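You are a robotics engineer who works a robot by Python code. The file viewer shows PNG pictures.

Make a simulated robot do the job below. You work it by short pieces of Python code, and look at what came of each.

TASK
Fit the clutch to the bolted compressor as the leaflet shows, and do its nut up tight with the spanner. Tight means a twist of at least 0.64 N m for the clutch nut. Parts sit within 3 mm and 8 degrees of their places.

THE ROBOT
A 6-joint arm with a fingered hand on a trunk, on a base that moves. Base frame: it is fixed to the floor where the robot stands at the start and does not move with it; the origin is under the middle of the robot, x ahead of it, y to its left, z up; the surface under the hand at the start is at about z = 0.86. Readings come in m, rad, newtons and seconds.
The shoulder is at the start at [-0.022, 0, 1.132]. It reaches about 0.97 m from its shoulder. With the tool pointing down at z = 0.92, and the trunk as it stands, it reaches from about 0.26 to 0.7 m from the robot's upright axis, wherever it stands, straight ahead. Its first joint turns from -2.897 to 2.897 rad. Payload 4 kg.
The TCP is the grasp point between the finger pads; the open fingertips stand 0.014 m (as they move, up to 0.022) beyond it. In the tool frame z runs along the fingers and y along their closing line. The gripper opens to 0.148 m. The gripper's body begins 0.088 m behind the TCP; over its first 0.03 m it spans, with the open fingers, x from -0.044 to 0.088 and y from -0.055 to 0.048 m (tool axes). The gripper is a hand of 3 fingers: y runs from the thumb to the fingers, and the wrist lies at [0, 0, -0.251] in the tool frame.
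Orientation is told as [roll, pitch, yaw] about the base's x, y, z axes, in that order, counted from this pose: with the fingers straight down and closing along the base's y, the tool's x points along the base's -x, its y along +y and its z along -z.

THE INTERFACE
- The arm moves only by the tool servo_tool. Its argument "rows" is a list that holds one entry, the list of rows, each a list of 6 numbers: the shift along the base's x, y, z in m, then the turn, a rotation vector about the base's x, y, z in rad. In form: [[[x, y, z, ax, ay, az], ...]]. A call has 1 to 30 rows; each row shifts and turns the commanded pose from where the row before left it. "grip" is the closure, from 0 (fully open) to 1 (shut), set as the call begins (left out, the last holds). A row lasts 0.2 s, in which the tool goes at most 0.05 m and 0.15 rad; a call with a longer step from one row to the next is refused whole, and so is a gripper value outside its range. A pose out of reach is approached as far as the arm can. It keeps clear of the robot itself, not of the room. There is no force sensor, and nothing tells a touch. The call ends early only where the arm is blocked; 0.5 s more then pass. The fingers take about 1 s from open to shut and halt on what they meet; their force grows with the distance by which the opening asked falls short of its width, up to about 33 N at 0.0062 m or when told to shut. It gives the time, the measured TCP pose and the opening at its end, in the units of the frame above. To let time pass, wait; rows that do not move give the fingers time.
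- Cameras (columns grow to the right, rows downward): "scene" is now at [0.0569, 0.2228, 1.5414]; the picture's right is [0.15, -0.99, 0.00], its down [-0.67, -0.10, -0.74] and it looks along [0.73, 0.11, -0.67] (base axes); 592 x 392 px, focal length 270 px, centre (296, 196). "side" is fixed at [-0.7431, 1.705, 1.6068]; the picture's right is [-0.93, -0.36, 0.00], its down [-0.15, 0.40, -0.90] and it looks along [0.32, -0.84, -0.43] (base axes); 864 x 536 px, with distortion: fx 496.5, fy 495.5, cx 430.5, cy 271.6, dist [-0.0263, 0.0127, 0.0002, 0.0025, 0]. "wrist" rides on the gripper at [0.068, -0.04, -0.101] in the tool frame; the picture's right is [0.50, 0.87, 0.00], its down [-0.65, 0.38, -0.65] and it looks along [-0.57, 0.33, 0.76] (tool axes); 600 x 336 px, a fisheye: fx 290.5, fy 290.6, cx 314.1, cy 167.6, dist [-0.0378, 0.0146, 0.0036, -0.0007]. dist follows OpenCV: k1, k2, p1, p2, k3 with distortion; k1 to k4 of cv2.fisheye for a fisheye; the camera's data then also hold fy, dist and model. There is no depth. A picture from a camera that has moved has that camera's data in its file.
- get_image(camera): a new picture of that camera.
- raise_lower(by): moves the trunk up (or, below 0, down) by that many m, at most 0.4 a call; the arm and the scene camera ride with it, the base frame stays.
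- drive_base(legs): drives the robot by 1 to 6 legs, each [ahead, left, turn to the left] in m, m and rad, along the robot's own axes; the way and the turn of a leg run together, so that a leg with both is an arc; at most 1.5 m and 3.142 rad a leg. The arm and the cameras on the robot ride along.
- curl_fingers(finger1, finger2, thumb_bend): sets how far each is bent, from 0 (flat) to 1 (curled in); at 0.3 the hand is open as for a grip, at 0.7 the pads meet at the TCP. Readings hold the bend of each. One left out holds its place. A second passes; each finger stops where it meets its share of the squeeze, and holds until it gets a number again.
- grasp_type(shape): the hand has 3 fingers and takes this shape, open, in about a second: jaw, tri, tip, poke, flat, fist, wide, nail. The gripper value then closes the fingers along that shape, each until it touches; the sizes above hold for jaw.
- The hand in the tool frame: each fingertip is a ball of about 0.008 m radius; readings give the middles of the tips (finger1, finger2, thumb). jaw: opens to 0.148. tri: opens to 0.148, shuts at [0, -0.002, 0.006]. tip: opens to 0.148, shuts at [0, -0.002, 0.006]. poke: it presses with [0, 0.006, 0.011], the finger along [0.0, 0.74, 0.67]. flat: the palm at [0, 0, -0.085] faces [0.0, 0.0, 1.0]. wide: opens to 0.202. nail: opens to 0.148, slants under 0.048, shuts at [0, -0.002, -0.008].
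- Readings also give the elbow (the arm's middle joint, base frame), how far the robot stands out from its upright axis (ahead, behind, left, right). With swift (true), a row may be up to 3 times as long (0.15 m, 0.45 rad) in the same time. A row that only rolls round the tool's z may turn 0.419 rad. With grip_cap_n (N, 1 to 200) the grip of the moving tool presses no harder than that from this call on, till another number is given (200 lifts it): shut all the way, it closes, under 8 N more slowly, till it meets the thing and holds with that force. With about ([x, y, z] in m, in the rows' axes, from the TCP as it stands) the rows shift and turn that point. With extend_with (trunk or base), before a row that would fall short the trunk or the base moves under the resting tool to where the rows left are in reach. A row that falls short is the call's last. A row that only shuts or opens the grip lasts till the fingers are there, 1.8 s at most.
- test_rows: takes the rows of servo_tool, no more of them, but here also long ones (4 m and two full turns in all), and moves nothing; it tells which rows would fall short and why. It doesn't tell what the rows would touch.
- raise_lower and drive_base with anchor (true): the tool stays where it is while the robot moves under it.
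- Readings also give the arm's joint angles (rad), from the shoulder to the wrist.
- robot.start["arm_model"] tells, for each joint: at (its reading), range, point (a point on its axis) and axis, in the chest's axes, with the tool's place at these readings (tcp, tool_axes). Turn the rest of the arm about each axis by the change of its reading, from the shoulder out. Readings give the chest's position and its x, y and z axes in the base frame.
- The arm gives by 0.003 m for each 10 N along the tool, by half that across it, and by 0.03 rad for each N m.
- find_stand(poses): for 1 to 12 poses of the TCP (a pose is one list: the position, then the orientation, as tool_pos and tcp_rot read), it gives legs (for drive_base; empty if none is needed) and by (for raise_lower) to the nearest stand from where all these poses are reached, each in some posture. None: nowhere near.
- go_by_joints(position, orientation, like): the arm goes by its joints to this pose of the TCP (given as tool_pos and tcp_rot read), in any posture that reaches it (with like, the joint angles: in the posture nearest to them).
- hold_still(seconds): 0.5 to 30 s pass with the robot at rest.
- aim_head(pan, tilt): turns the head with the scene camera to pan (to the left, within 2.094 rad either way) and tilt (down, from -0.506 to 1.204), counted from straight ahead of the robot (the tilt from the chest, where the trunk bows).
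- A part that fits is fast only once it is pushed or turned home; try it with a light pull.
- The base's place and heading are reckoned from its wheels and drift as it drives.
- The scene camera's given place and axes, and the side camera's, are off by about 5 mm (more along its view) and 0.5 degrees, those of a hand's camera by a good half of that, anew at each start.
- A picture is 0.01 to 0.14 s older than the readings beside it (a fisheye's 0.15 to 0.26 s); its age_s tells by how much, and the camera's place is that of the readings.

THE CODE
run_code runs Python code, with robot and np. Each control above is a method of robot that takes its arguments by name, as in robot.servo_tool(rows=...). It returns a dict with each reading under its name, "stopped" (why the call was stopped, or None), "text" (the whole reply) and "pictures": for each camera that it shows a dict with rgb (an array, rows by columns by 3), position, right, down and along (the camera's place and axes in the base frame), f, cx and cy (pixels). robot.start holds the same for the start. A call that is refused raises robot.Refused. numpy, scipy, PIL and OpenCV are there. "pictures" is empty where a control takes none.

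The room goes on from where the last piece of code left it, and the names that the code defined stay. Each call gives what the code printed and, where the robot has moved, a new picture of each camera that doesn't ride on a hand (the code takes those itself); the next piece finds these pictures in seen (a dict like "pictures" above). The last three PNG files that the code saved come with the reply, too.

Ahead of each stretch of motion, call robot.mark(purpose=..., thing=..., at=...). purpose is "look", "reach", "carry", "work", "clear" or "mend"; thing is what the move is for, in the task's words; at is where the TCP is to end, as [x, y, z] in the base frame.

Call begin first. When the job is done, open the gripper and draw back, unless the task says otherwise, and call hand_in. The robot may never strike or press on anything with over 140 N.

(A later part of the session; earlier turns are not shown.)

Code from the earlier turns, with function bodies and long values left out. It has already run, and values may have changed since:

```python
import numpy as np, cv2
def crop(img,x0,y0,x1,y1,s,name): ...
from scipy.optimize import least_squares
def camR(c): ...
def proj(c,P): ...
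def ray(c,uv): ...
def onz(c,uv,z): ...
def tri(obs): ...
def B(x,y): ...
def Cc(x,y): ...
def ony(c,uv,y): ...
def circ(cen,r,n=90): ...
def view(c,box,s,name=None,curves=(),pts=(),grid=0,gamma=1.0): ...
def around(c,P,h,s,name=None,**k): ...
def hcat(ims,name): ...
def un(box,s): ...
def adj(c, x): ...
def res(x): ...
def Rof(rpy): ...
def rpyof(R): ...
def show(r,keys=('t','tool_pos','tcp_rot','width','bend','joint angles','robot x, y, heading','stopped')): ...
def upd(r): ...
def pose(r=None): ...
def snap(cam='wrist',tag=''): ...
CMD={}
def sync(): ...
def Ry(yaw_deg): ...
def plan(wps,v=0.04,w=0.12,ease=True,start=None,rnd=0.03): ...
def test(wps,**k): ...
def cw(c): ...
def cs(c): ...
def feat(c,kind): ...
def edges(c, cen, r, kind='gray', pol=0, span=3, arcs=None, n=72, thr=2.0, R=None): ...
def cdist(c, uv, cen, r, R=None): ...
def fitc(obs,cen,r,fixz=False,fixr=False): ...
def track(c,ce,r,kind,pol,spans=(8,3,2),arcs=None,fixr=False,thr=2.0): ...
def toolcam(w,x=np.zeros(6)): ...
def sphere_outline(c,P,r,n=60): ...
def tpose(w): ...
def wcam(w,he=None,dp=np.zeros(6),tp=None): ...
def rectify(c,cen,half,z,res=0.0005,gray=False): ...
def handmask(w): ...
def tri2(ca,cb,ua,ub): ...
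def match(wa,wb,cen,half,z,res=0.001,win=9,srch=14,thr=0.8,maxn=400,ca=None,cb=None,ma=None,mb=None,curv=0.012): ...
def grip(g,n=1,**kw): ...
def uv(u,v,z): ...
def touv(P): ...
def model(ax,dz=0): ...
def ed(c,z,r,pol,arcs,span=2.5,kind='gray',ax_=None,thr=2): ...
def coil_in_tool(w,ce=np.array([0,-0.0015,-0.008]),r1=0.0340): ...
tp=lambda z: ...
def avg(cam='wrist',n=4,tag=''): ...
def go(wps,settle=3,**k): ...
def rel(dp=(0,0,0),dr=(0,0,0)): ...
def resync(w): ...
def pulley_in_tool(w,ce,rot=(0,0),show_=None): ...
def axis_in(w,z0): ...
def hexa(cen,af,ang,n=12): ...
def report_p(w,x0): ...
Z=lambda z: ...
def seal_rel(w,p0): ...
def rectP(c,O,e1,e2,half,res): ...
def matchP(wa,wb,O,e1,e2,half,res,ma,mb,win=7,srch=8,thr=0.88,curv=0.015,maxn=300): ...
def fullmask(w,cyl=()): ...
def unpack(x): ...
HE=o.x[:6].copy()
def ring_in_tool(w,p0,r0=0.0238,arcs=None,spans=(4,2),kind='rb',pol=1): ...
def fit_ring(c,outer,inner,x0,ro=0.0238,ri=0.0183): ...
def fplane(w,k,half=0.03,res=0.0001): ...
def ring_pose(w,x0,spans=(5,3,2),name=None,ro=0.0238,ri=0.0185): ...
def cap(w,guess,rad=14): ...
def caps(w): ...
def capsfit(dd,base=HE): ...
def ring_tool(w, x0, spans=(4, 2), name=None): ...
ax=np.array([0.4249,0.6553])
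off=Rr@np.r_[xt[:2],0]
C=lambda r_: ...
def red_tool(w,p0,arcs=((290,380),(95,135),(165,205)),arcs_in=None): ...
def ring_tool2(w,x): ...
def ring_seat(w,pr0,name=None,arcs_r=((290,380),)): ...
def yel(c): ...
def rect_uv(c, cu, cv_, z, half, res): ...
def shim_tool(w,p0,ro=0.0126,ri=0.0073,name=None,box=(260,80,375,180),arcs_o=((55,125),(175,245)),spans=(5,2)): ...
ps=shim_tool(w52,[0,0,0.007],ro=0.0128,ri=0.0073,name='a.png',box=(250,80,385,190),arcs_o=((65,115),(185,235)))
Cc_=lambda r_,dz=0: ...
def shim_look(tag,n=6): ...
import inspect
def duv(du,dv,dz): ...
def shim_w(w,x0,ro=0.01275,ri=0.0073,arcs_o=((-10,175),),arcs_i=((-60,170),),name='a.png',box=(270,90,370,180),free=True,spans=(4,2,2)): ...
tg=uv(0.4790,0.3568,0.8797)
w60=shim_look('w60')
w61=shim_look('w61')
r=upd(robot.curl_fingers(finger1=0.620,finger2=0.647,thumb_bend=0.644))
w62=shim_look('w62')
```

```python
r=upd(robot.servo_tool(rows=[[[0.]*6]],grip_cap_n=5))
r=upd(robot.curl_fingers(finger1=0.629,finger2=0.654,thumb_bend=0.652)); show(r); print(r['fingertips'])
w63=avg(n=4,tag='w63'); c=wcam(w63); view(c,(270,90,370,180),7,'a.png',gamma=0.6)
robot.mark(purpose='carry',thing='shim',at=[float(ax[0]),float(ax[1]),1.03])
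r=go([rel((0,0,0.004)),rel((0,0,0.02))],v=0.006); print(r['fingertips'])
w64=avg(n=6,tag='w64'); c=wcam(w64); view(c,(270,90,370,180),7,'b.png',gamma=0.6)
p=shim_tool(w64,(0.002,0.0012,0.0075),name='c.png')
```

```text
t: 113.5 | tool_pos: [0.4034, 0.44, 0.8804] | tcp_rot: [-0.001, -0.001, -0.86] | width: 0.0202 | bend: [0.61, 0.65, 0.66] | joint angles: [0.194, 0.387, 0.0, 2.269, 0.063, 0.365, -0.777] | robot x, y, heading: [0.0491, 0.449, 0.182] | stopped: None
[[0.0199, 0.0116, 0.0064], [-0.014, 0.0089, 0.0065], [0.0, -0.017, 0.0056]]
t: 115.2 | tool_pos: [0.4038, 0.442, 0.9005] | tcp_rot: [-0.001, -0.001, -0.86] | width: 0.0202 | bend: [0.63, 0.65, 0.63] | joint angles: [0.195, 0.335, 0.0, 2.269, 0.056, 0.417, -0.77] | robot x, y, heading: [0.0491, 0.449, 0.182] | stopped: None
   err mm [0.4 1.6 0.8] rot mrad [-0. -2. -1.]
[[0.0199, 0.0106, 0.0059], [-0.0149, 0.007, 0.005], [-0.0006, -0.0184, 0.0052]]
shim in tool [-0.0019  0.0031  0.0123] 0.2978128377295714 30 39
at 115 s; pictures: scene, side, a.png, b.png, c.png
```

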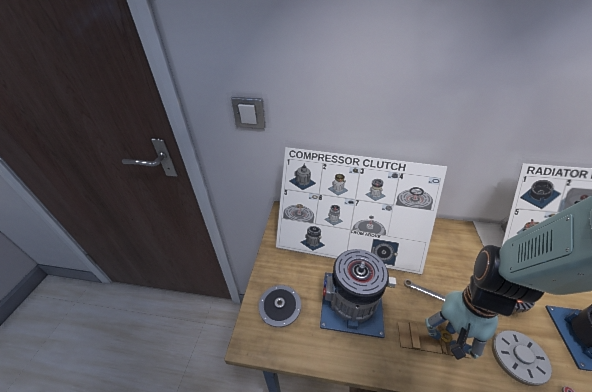

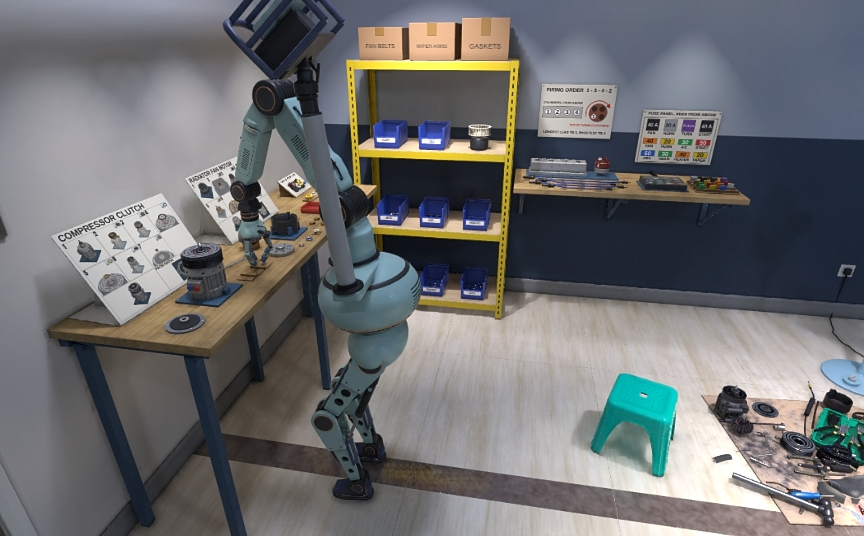

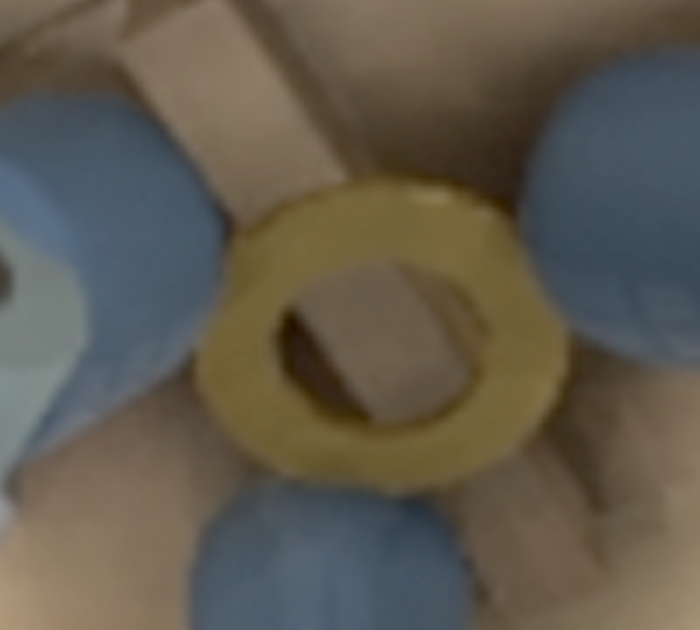

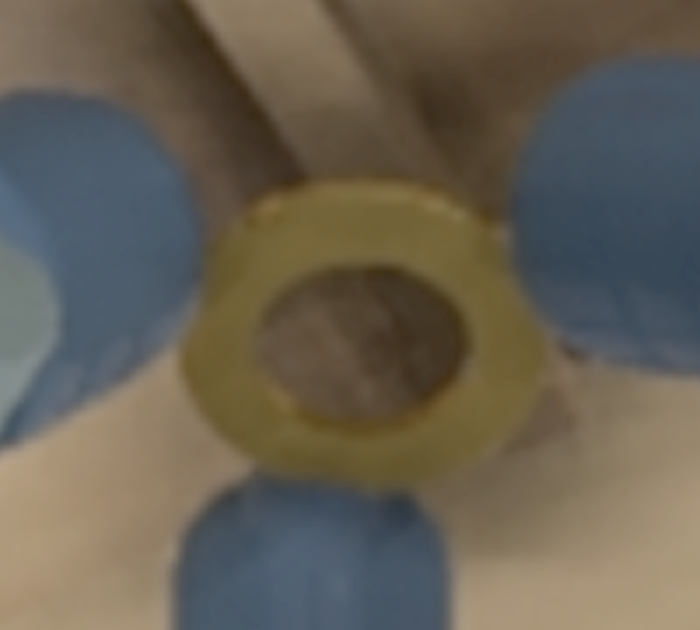

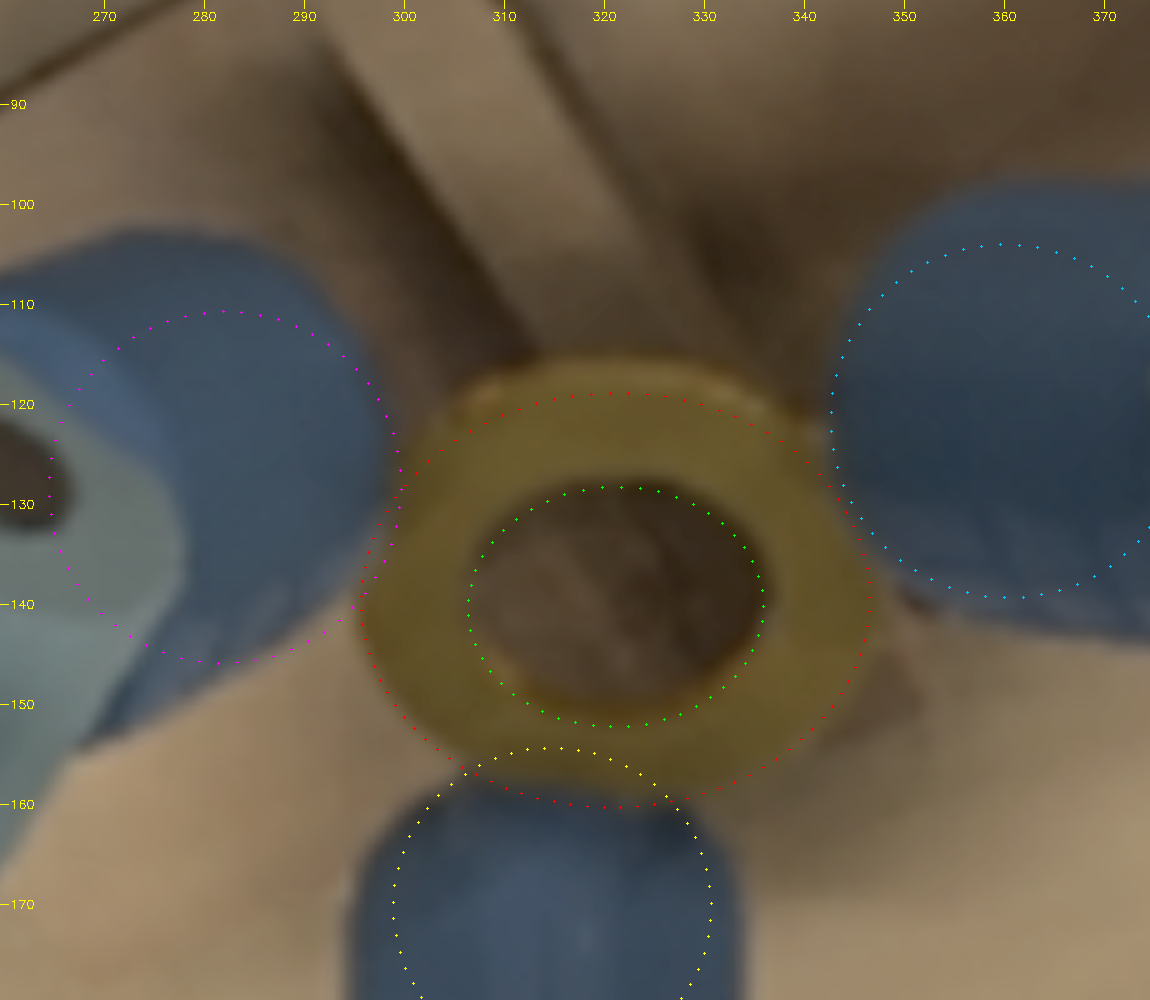

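```python
def shim_t(w,z=0.0075,ro=0.01275,ri=0.0072,name=None,box=(280,95,365,180),p0=None,arcs_o=((60,120),(180,240),(300,350)),arcs_i=((0,360),)):
    tc=toolcam(w,HE); p=onz(tc,np.array([[321.5,138.5]]),z)[0] if p0 is None else np.array(p0,float)
    y=yel(tc)
    for sp in (3,2):
        eo=edges(y,p,ro,'gray',-1,sp,arcs_o,thr=3).reshape(-1,2); ei=edges(y,p,ri,'gray',1,sp,arcs_i,thr=3).reshape(-1,2)
        o=least_squares(lambda x:np.r_[cdist(tc,eo,np.r_[x[:2],z],x[2]),cdist(tc,ei,np.r_[x[:2],z],x[3])],np.r_[p[:2],ro,ri],loss='soft_l1',f_scale=0.3,x_scale=1e-3); p=np.r_[o.x[:2],z]
    if name: view(tc,box,10,name,curves=[circ(p,o.x[2]),circ(p,o.x[3],50)],grid=10,gamma=0.7)
    print('shim in tool',p,'radii',o.x[2:],np.median(np.abs(o.fun)).round(2),len(eo),len(ei)); return p
ps=shim_t(w64,name='a.png')
resync(w64)
off=CMD['R']@ps; print(off,ax)
tg=np.r_[ax[0]-off[0],ax[1]-off[1],1.062]
r=go([((0.406,0.455,0.99),None),((0.414,0.55,1.068),None),(tg+[0,-0.015,0.008],None),(tg,None)],v=0.035); print(r['fingertips'])
w65=avg(n=6,tag='w65'); c=wcam(w65)
view(c,(260,60,380,180),9,'b.png',gamma=0.7,grid=10,curves=[circ(np.r_[ax[:2],1.0435],0.004,30),hexa(np.r_[ax[:2],1.033],0.012,np.radians(280.7)) ])
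ps2=shim_t(w65,name='c.png')
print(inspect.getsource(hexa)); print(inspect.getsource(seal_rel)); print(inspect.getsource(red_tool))
```

```text
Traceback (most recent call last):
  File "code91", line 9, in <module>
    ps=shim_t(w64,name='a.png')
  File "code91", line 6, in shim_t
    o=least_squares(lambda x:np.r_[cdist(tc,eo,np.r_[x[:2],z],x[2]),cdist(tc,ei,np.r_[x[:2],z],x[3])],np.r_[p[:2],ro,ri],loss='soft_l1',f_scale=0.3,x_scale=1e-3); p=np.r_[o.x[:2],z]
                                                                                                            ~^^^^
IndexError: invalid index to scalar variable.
at 115 s; pictures: none, as the robot has not moved
```

```python
def shim_t(w,z=0.0075,ro=0.01275,ri=0.0072,name=None,box=(280,95,365,180),p0=None,arcs_o=((60,120),(180,240),(300,350)),arcs_i=((0,360),)):
    tc=toolcam(w,HE); p=np.ravel(onz(tc,np.array([[321.5,138.5]]),z)) if p0 is None else np.array(p0,float)
    y=yel(tc)
    for sp in (3,2):
        eo=edges(y,p,ro,'gray',-1,sp,arcs_o,thr=3).reshape(-1,2); ei=edges(y,p,ri,'gray',1,sp,arcs_i,thr=3).reshape(-1,2)
        o=least_squares(lambda x:np.r_[cdist(tc,eo,np.r_[x[:2],z],x[2]),cdist(tc,ei,np.r_[x[:2],z],x[3])],np.r_[p[:2],ro,ri],loss='soft_l1',f_scale=0.3,x_scale=1e-3); p=np.r_[o.x[:2],z]
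    if name: view(tc,box,10,name,curves=[circ(p,o.x[2]),circ(p,o.x[3],50)],grid=10,gamma=0.7)
    print('shim in tool',p,'radii',o.x[2:],np.median(np.abs(o.fun)).round(2),len(eo),len(ei)); return p
ps=shim_t(w64,name='a.png')
resync(w64)
off=CMD['R']@ps; print(off,ax)
assert np.linalg.norm(off[:2])<0.005
tg=np.r_[ax[0]-off[0],ax[1]-off[1],1.062]
r=go([(np.array((0.406,0.455,0.99)),None),(np.array((0.414,0.55,1.068)),None),(tg+[0,-0.015,0.008],None),(tg,None)],v=0.035); print(r['fingertips'])
w65=avg(n=6,tag='w65'); c=wcam(w65)
view(c,(260,60,380,180),9,'b.png',gamma=0.7,grid=10,curves=[circ(np.r_[ax[:2],1.0435],0.004,30)])
ps2=shim_t(w65,name='c.png')
```

```text
shim in tool [0.0019 0.0008 0.0075] radii [0.0128 0.0065] 0.52 37 59
[-0.0007  0.002  -0.0075] [0.4249 0.6553]
t: 118.1 | tool_pos: [0.4261, 0.6514, 1.0632] | tcp_rot: [-0.001, -0.001, -0.86] | width: 0.0202 | bend: [0.63, 0.65, 0.63] | joint angles: [-0.316, 0.168, 0.0, 1.894, -0.049, 0.963, -0.183] | robot x, y, heading: [0.0491, 0.4489, 0.182] | stopped: None
   err mm [ 0.5 -1.9  1.2] rot mrad [-1. -0. -0.]
[[0.0189, 0.011, 0.005], [-0.0149, 0.007, 0.005], [-0.0006, -0.0184, 0.0052]]
shim in tool [0.0018 0.0009 0.0075] radii [0.0126 0.007 ] 0.44 37 72
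at 118 s; pictures: scene, side, a.png, b.png, c.png
```

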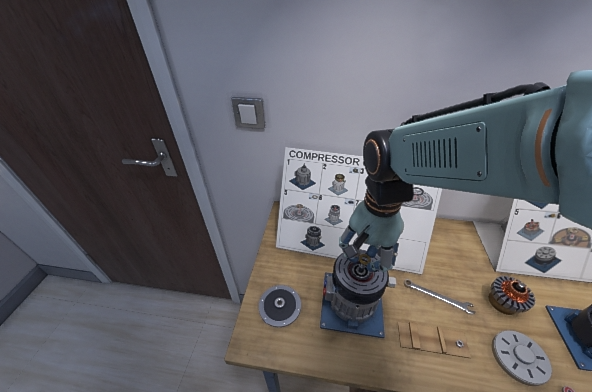

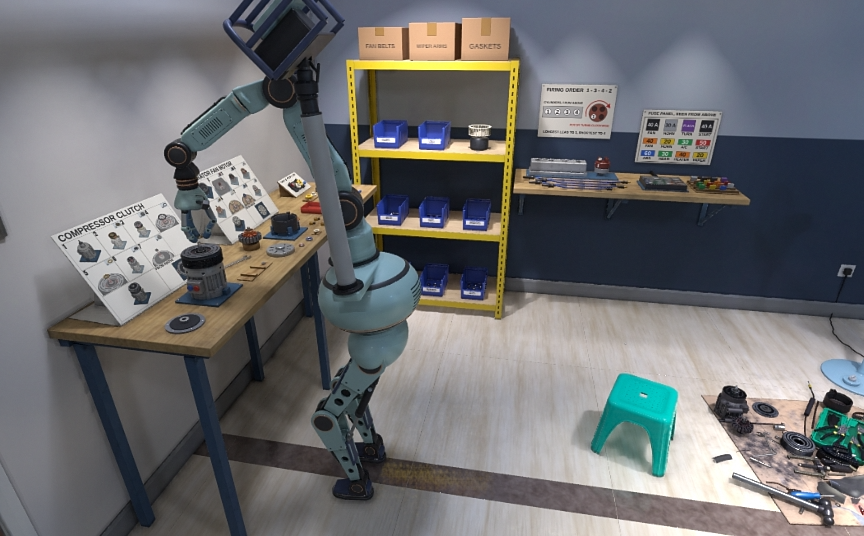

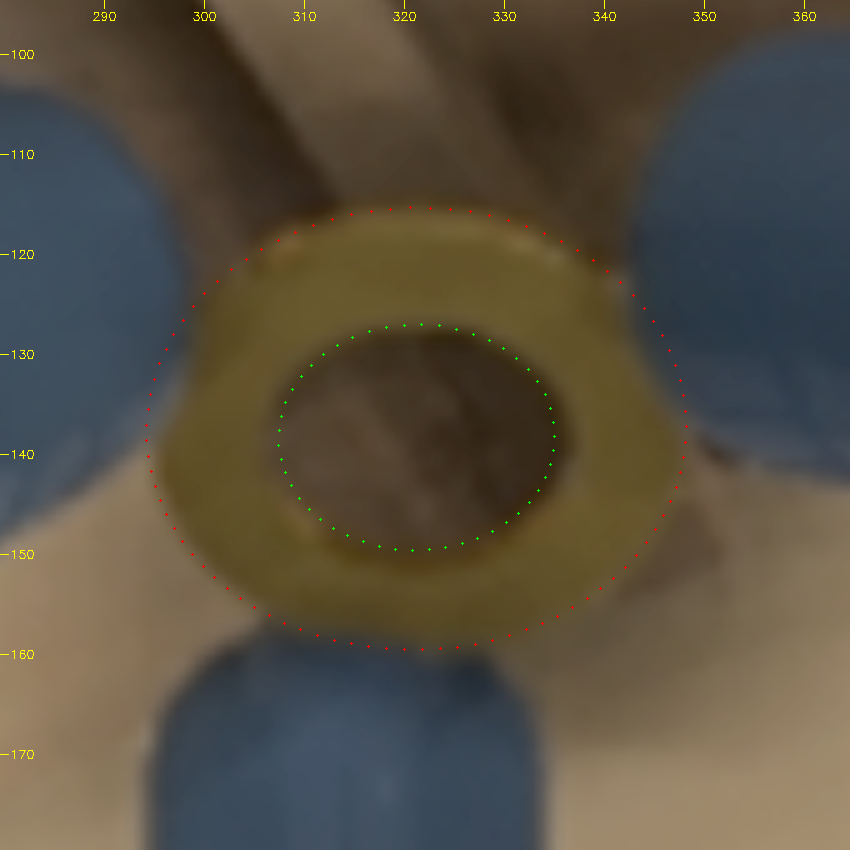

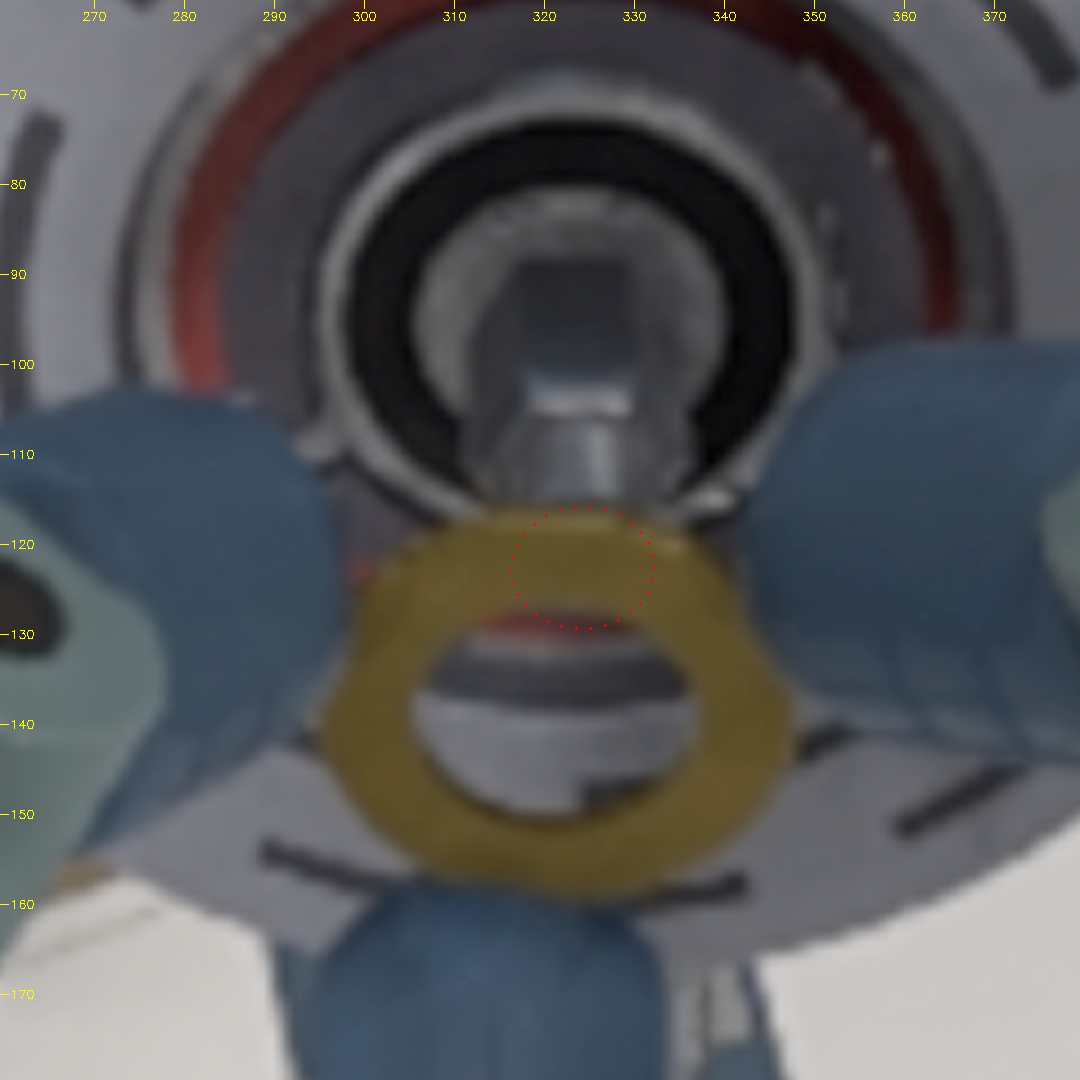

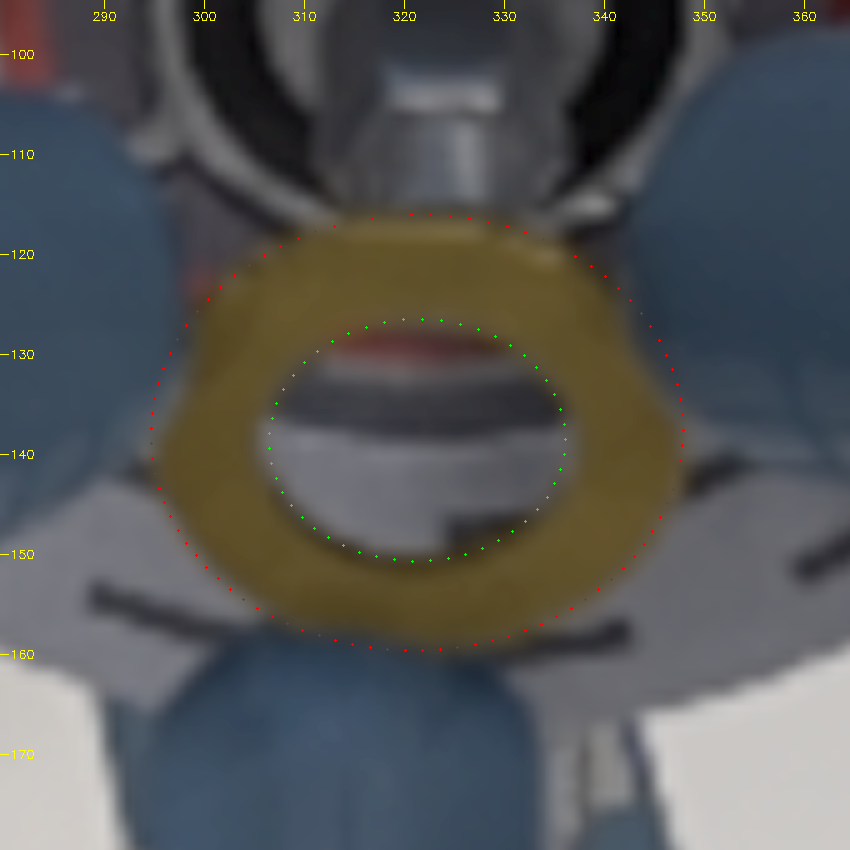

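```python
def axis_t(w,name=None,arcs=((230,430),),box=(270,55,380,175),ps=None):
    pt,Rt=wcam(w) and w['tpm']; tc=toolcam(w,HE)
    p=Rt.T@(np.r_[ax[:2],1.0135]-pt)
    for sp in (3,2):
        e=edges(tc,p,0.015,'gray',1,sp,arcs,thr=4).reshape(-1,2)
        o=least_squares(lambda x:cdist(tc,e,x,0.015),p,loss='soft_l1',f_scale=0.3,x_scale=1e-3); q=o.x
        o2=least_squares(lambda x:cdist(tc,e,np.r_[x[:2],p[2]],x[2]),np.r_[p[:2],0.015],loss='soft_l1',f_scale=0.3,x_scale=1e-3); p=np.r_[o2.x[:2],p[2]]
    print('seal in tool free z',q,'| fixed z',p,'r',o2.x[2].round(5),len(e),' world',pt+Rt@p)
    up=Rt.T@np.array([0,0,1.]); 
    hx=lambda z: (hexa(np.r_[0,0,0.],0.012,280.7)@Rt)+p+up*(z-1.0135)
    if name: view(tc,box,9,name,gamma=0.7,grid=10,curves=[circ(p,0.015),hx(1.033),circ(p+up*0.03,0.004,30),hx(1.015)]+([circ(ps,0.007,50)] if ps is not None else []))
    return p,up
p,up=axis_t(w65,'a.png',ps=ps2)
pt,Rt=w65['tpm']; print('shim world',pt+Rt@ps2)
print(red_tool(w65,p-up*0.003,arcs=((250,410),)))
```

```text
seal in tool free z [0.0045 0.0013 0.0489] | fixed z [0.0043 0.0015 0.0495] r 0.01506 41  world [0.4246 0.6553 1.0135]
shim world [0.4258 0.6532 1.0555]
(array([0.0035, 0.0015, 0.0539]), np.float64(0.17592029825317446))
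at 118 s; pictures: a.png
```

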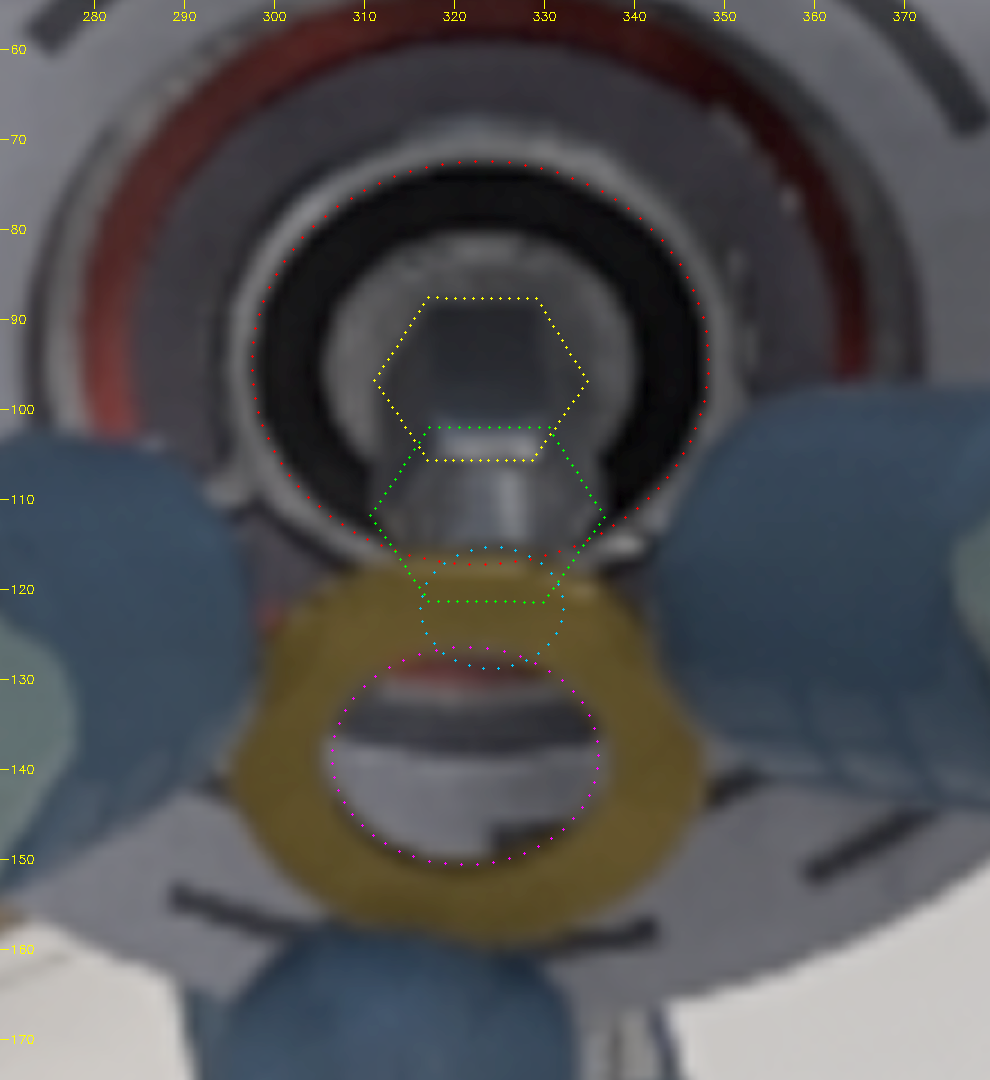

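```python
resync(w65)
d=np.r_[(np.array([0.4247,0.6553])-(pt+Rt@ps2)[:2]),0]
r=go([rel(d+[0,0,-0.007]),rel(d+[0,0,-0.0185])],v=0.007)
w66=avg(n=6,tag='w66'); c=wcam(w66)
ps3=shim_t(w66,name='c.png')
p,up=axis_t(w66,'a.png',ps=ps3,arcs=((260,400),),box=(270,70,380,180))
pt,Rt=w66['tpm']; print('shim world',pt+Rt@ps3)
view(c,(280,85,365,170),12,'b.png',gamma=0.7,grid=10);
```

```text
t: 119.6 | tool_pos: [0.4242, 0.6538, 1.0447] | tcp_rot: [-0.001, -0.001, -0.86] | width: 0.0202 | bend: [0.63, 0.65, 0.63] | joint angles: [-0.319, 0.194, 0.0, 1.918, -0.051, 0.913, -0.176] | robot x, y, heading: [0.0491, 0.449, 0.182] | stopped: None
   err mm [-1.   0.4  0.2] rot mrad [ 1. -1.  1.]
shim in tool [0.0015 0.0011 0.0075] radii [0.013  0.0067] 0.53 36 67
seal in tool free z [0.0017 0.0007 0.0305] | fixed z [0.0016 0.0007 0.0306] r 0.01501 29  world [0.4237 0.6551 1.0135]
shim world [0.4242 0.6553 1.0366]
at 120 s; pictures: scene, side, c.png, a.png, b.png
```

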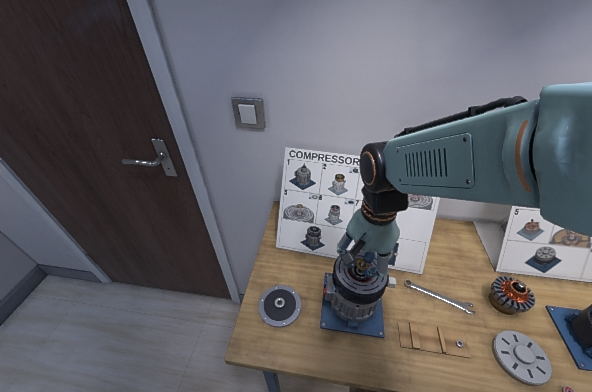

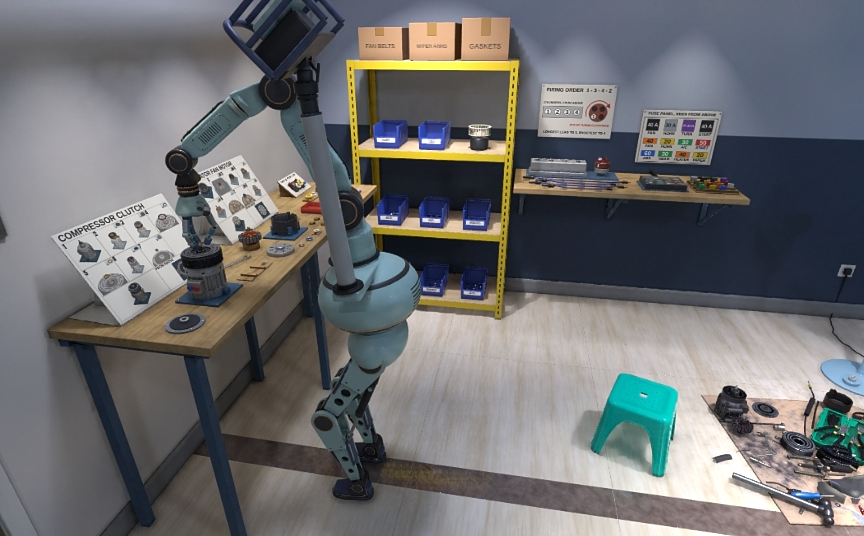

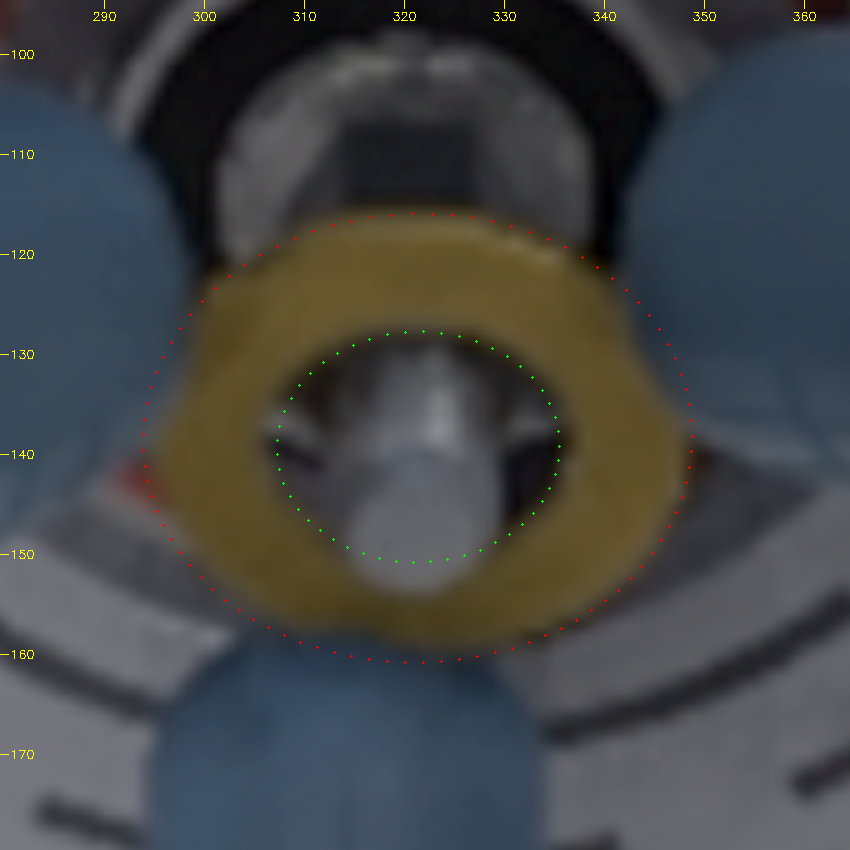

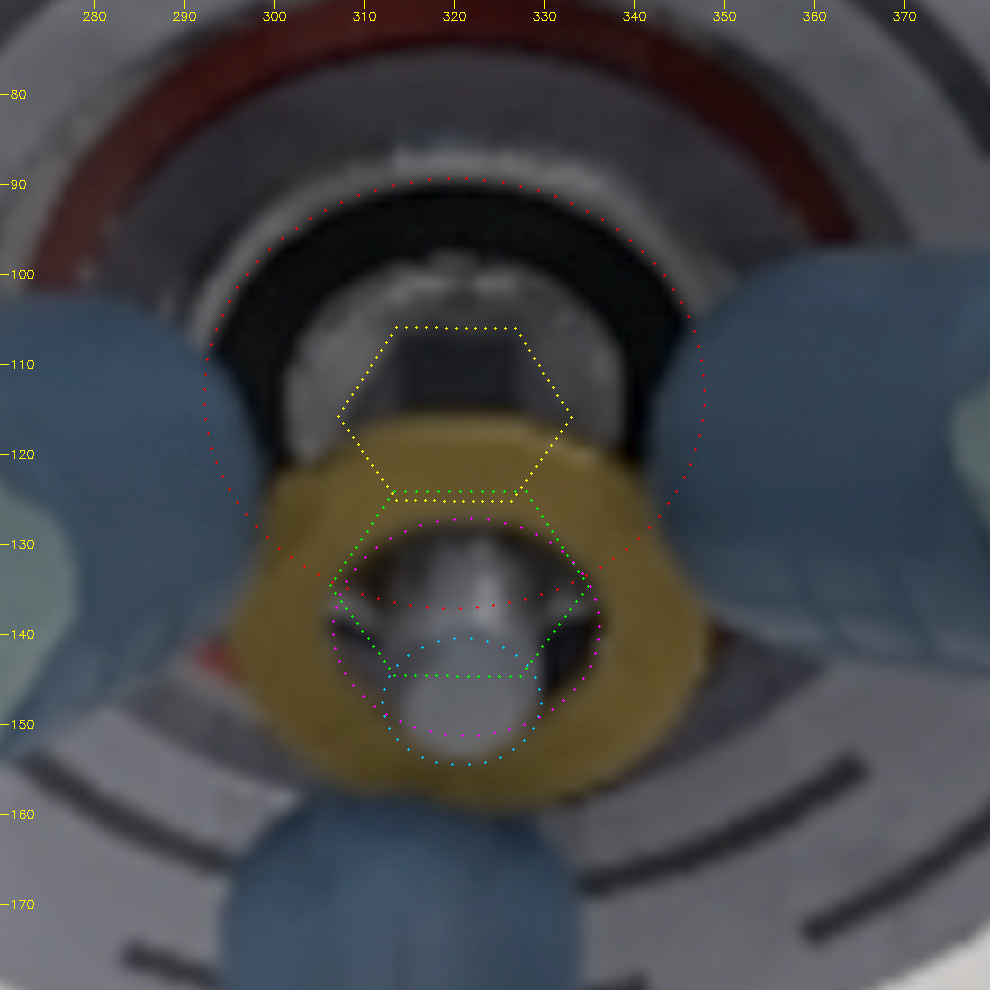

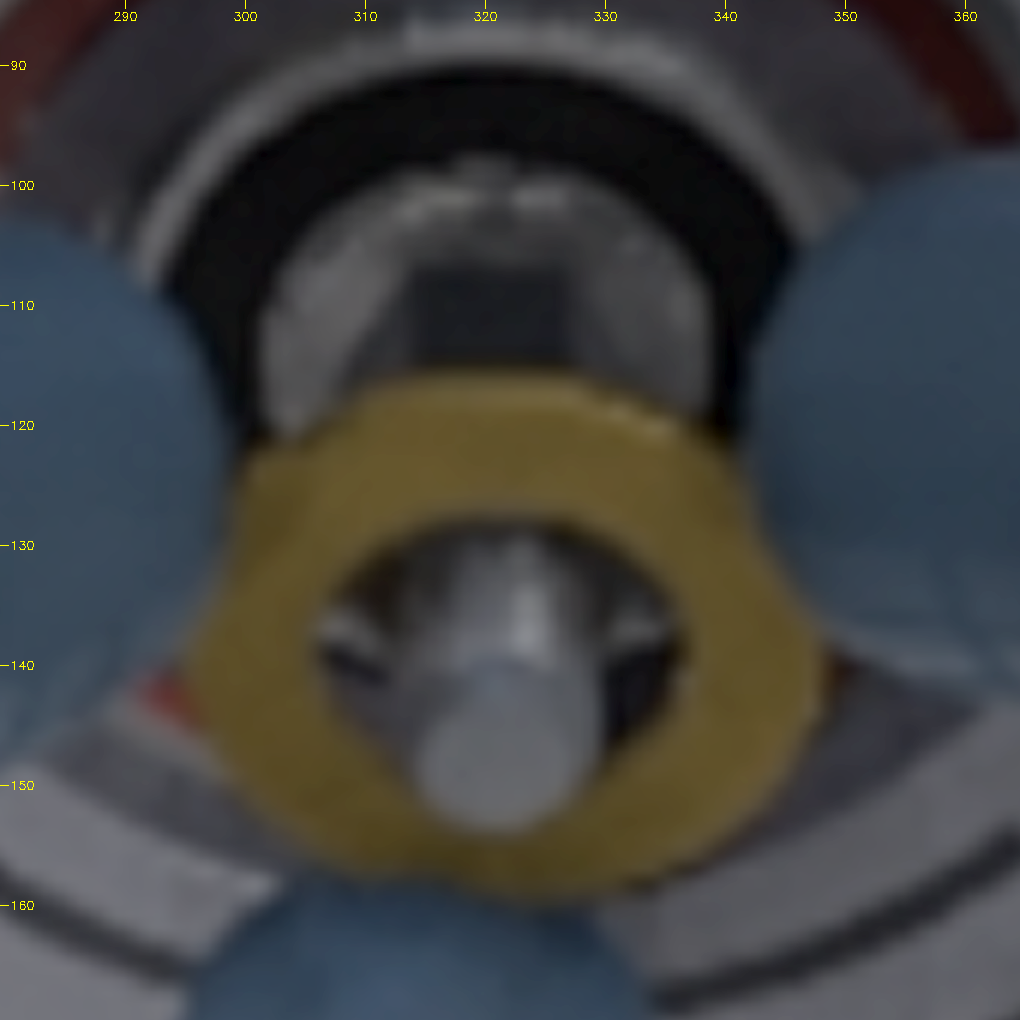

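```python
r=go([rel((-0.0002,0,-0.009))],v=0.003)
w67=avg(n=6,tag='w67'); c=wcam(w67); print(r['fingertips'])
ps4=shim_t(w67,name='c.png')
pt,Rt=w67['tpm']; print('shim world',pt+Rt@ps4)
view(c,(280,85,365,175),11,'b.png',gamma=0.7,grid=10);
```

```text
t: 121.3 | tool_pos: [0.4241, 0.6547, 1.0355] | tcp_rot: [-0.001, -0.001, -0.86] | width: 0.0198 | bend: [0.62, 0.65, 0.65] | joint angles: [-0.321, 0.208, 0.0, 1.93, -0.051, 0.888, -0.175] | robot x, y, heading: [0.0491, 0.4489, 0.182] | stopped: None
   err mm [-0.9  1.3 -0. ] rot mrad [ 1. -1.  1.]
[[0.0205, 0.0112, 0.0061], [-0.0147, 0.0084, 0.0058], [0.0004, -0.0169, 0.0065]]
shim in tool [ 0.0008 -0.0001  0.0075] radii [0.0136 0.0071] 0.37 25 59
shim world [0.4236 0.6551 1.0271]
at 121 s; pictures: scene, side, c.png, b.png
```

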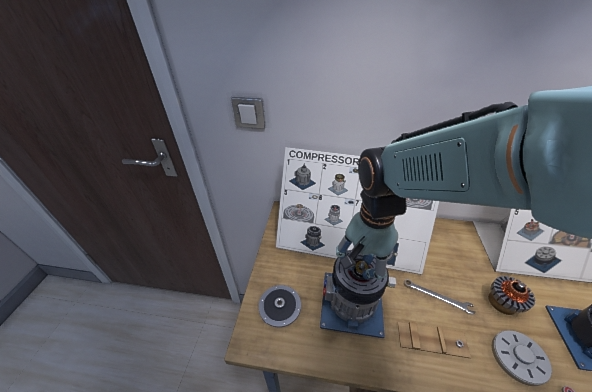

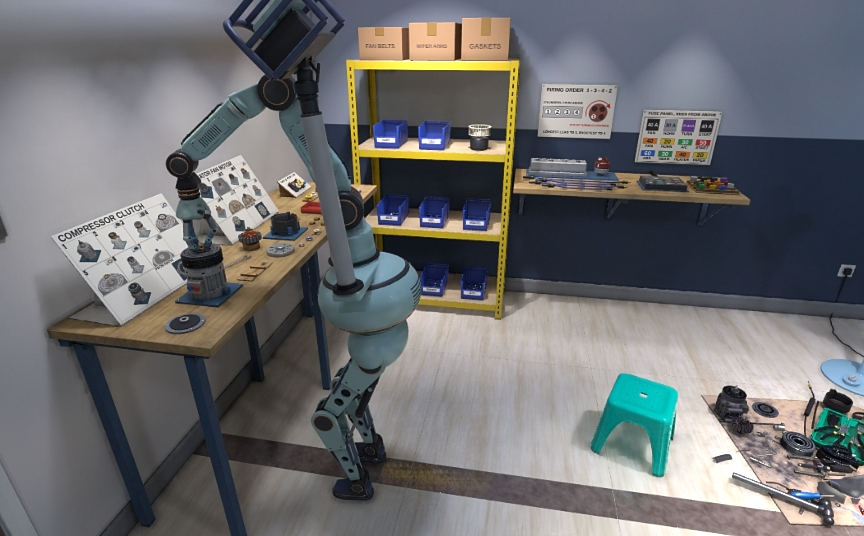

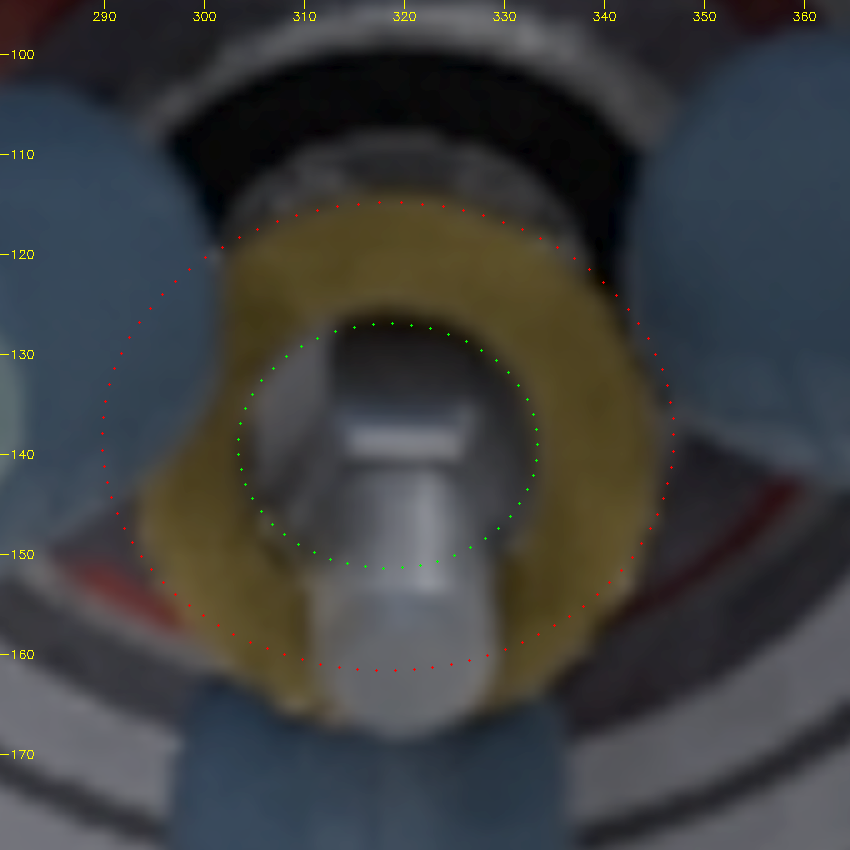

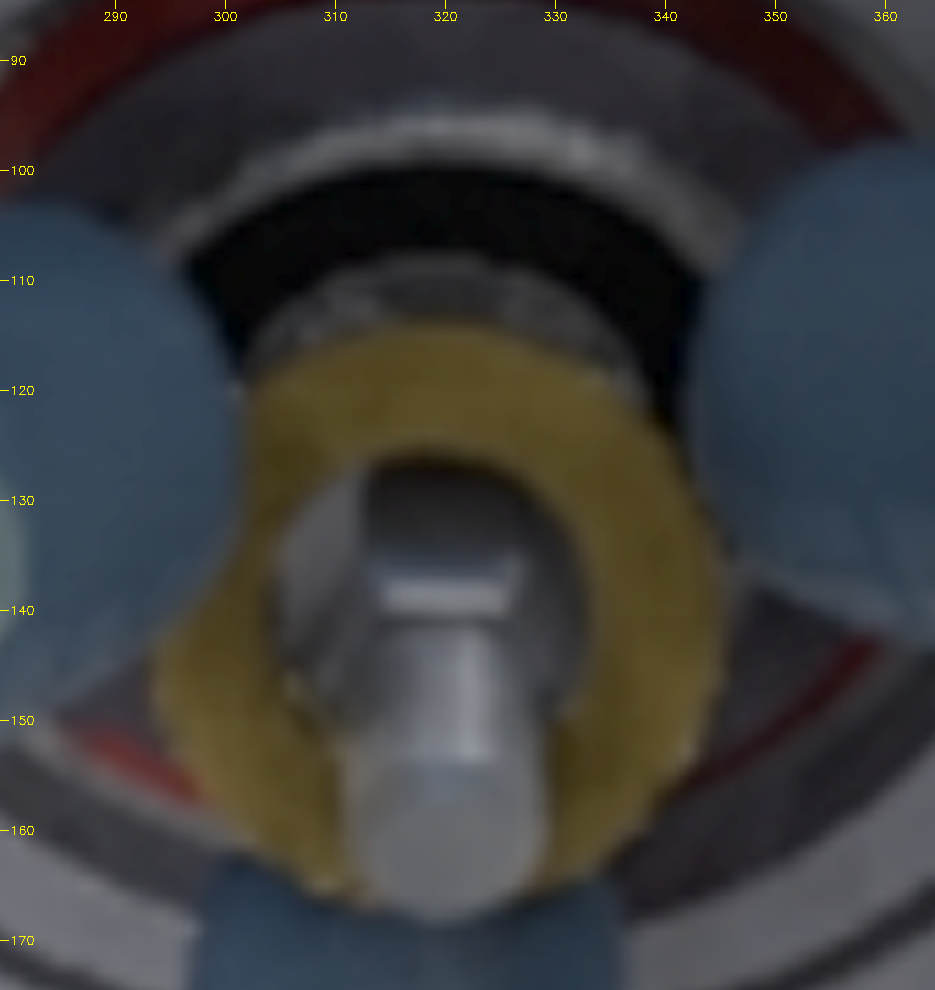

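```python
robot.mark(purpose='clear',thing='shim',at=list(map(float,CMD['p'])))
r=grip(0.74,n=3,grip_cap_n=10)
w68=avg(n=6,tag='w68'); c=wcam(w68)
view(c,(270,85,375,185),10,'b.png',gamma=0.7,grid=10);
view(c,(270,85,375,185),10,'a.png',gamma=0.7,grid=10,curves=[circ(np.r_[0.4243,0.6552,1.0163],0.01275),circ(np.r_[0.4243,0.6552,1.0135],0.015)]);
```

```text
t: 122.0 | tool_pos: [0.4242, 0.6547, 1.0355] | tcp_rot: [-0.001, -0.001, -0.86] | width: 0.0367 | bend: [0.6, 0.6, 0.6] | joint angles: [-0.321, 0.208, 0.0, 1.929, -0.051, 0.888, -0.175] | robot x, y, heading: [0.0491, 0.449, 0.182] | stopped: None
   tips [[0.0218, 0.0139, 0.0063], [-0.0227, 0.014, 0.0061], [0.0004, -0.0274, 0.0064]]
at 122 s; pictures: scene, side, b.png, a.png
```

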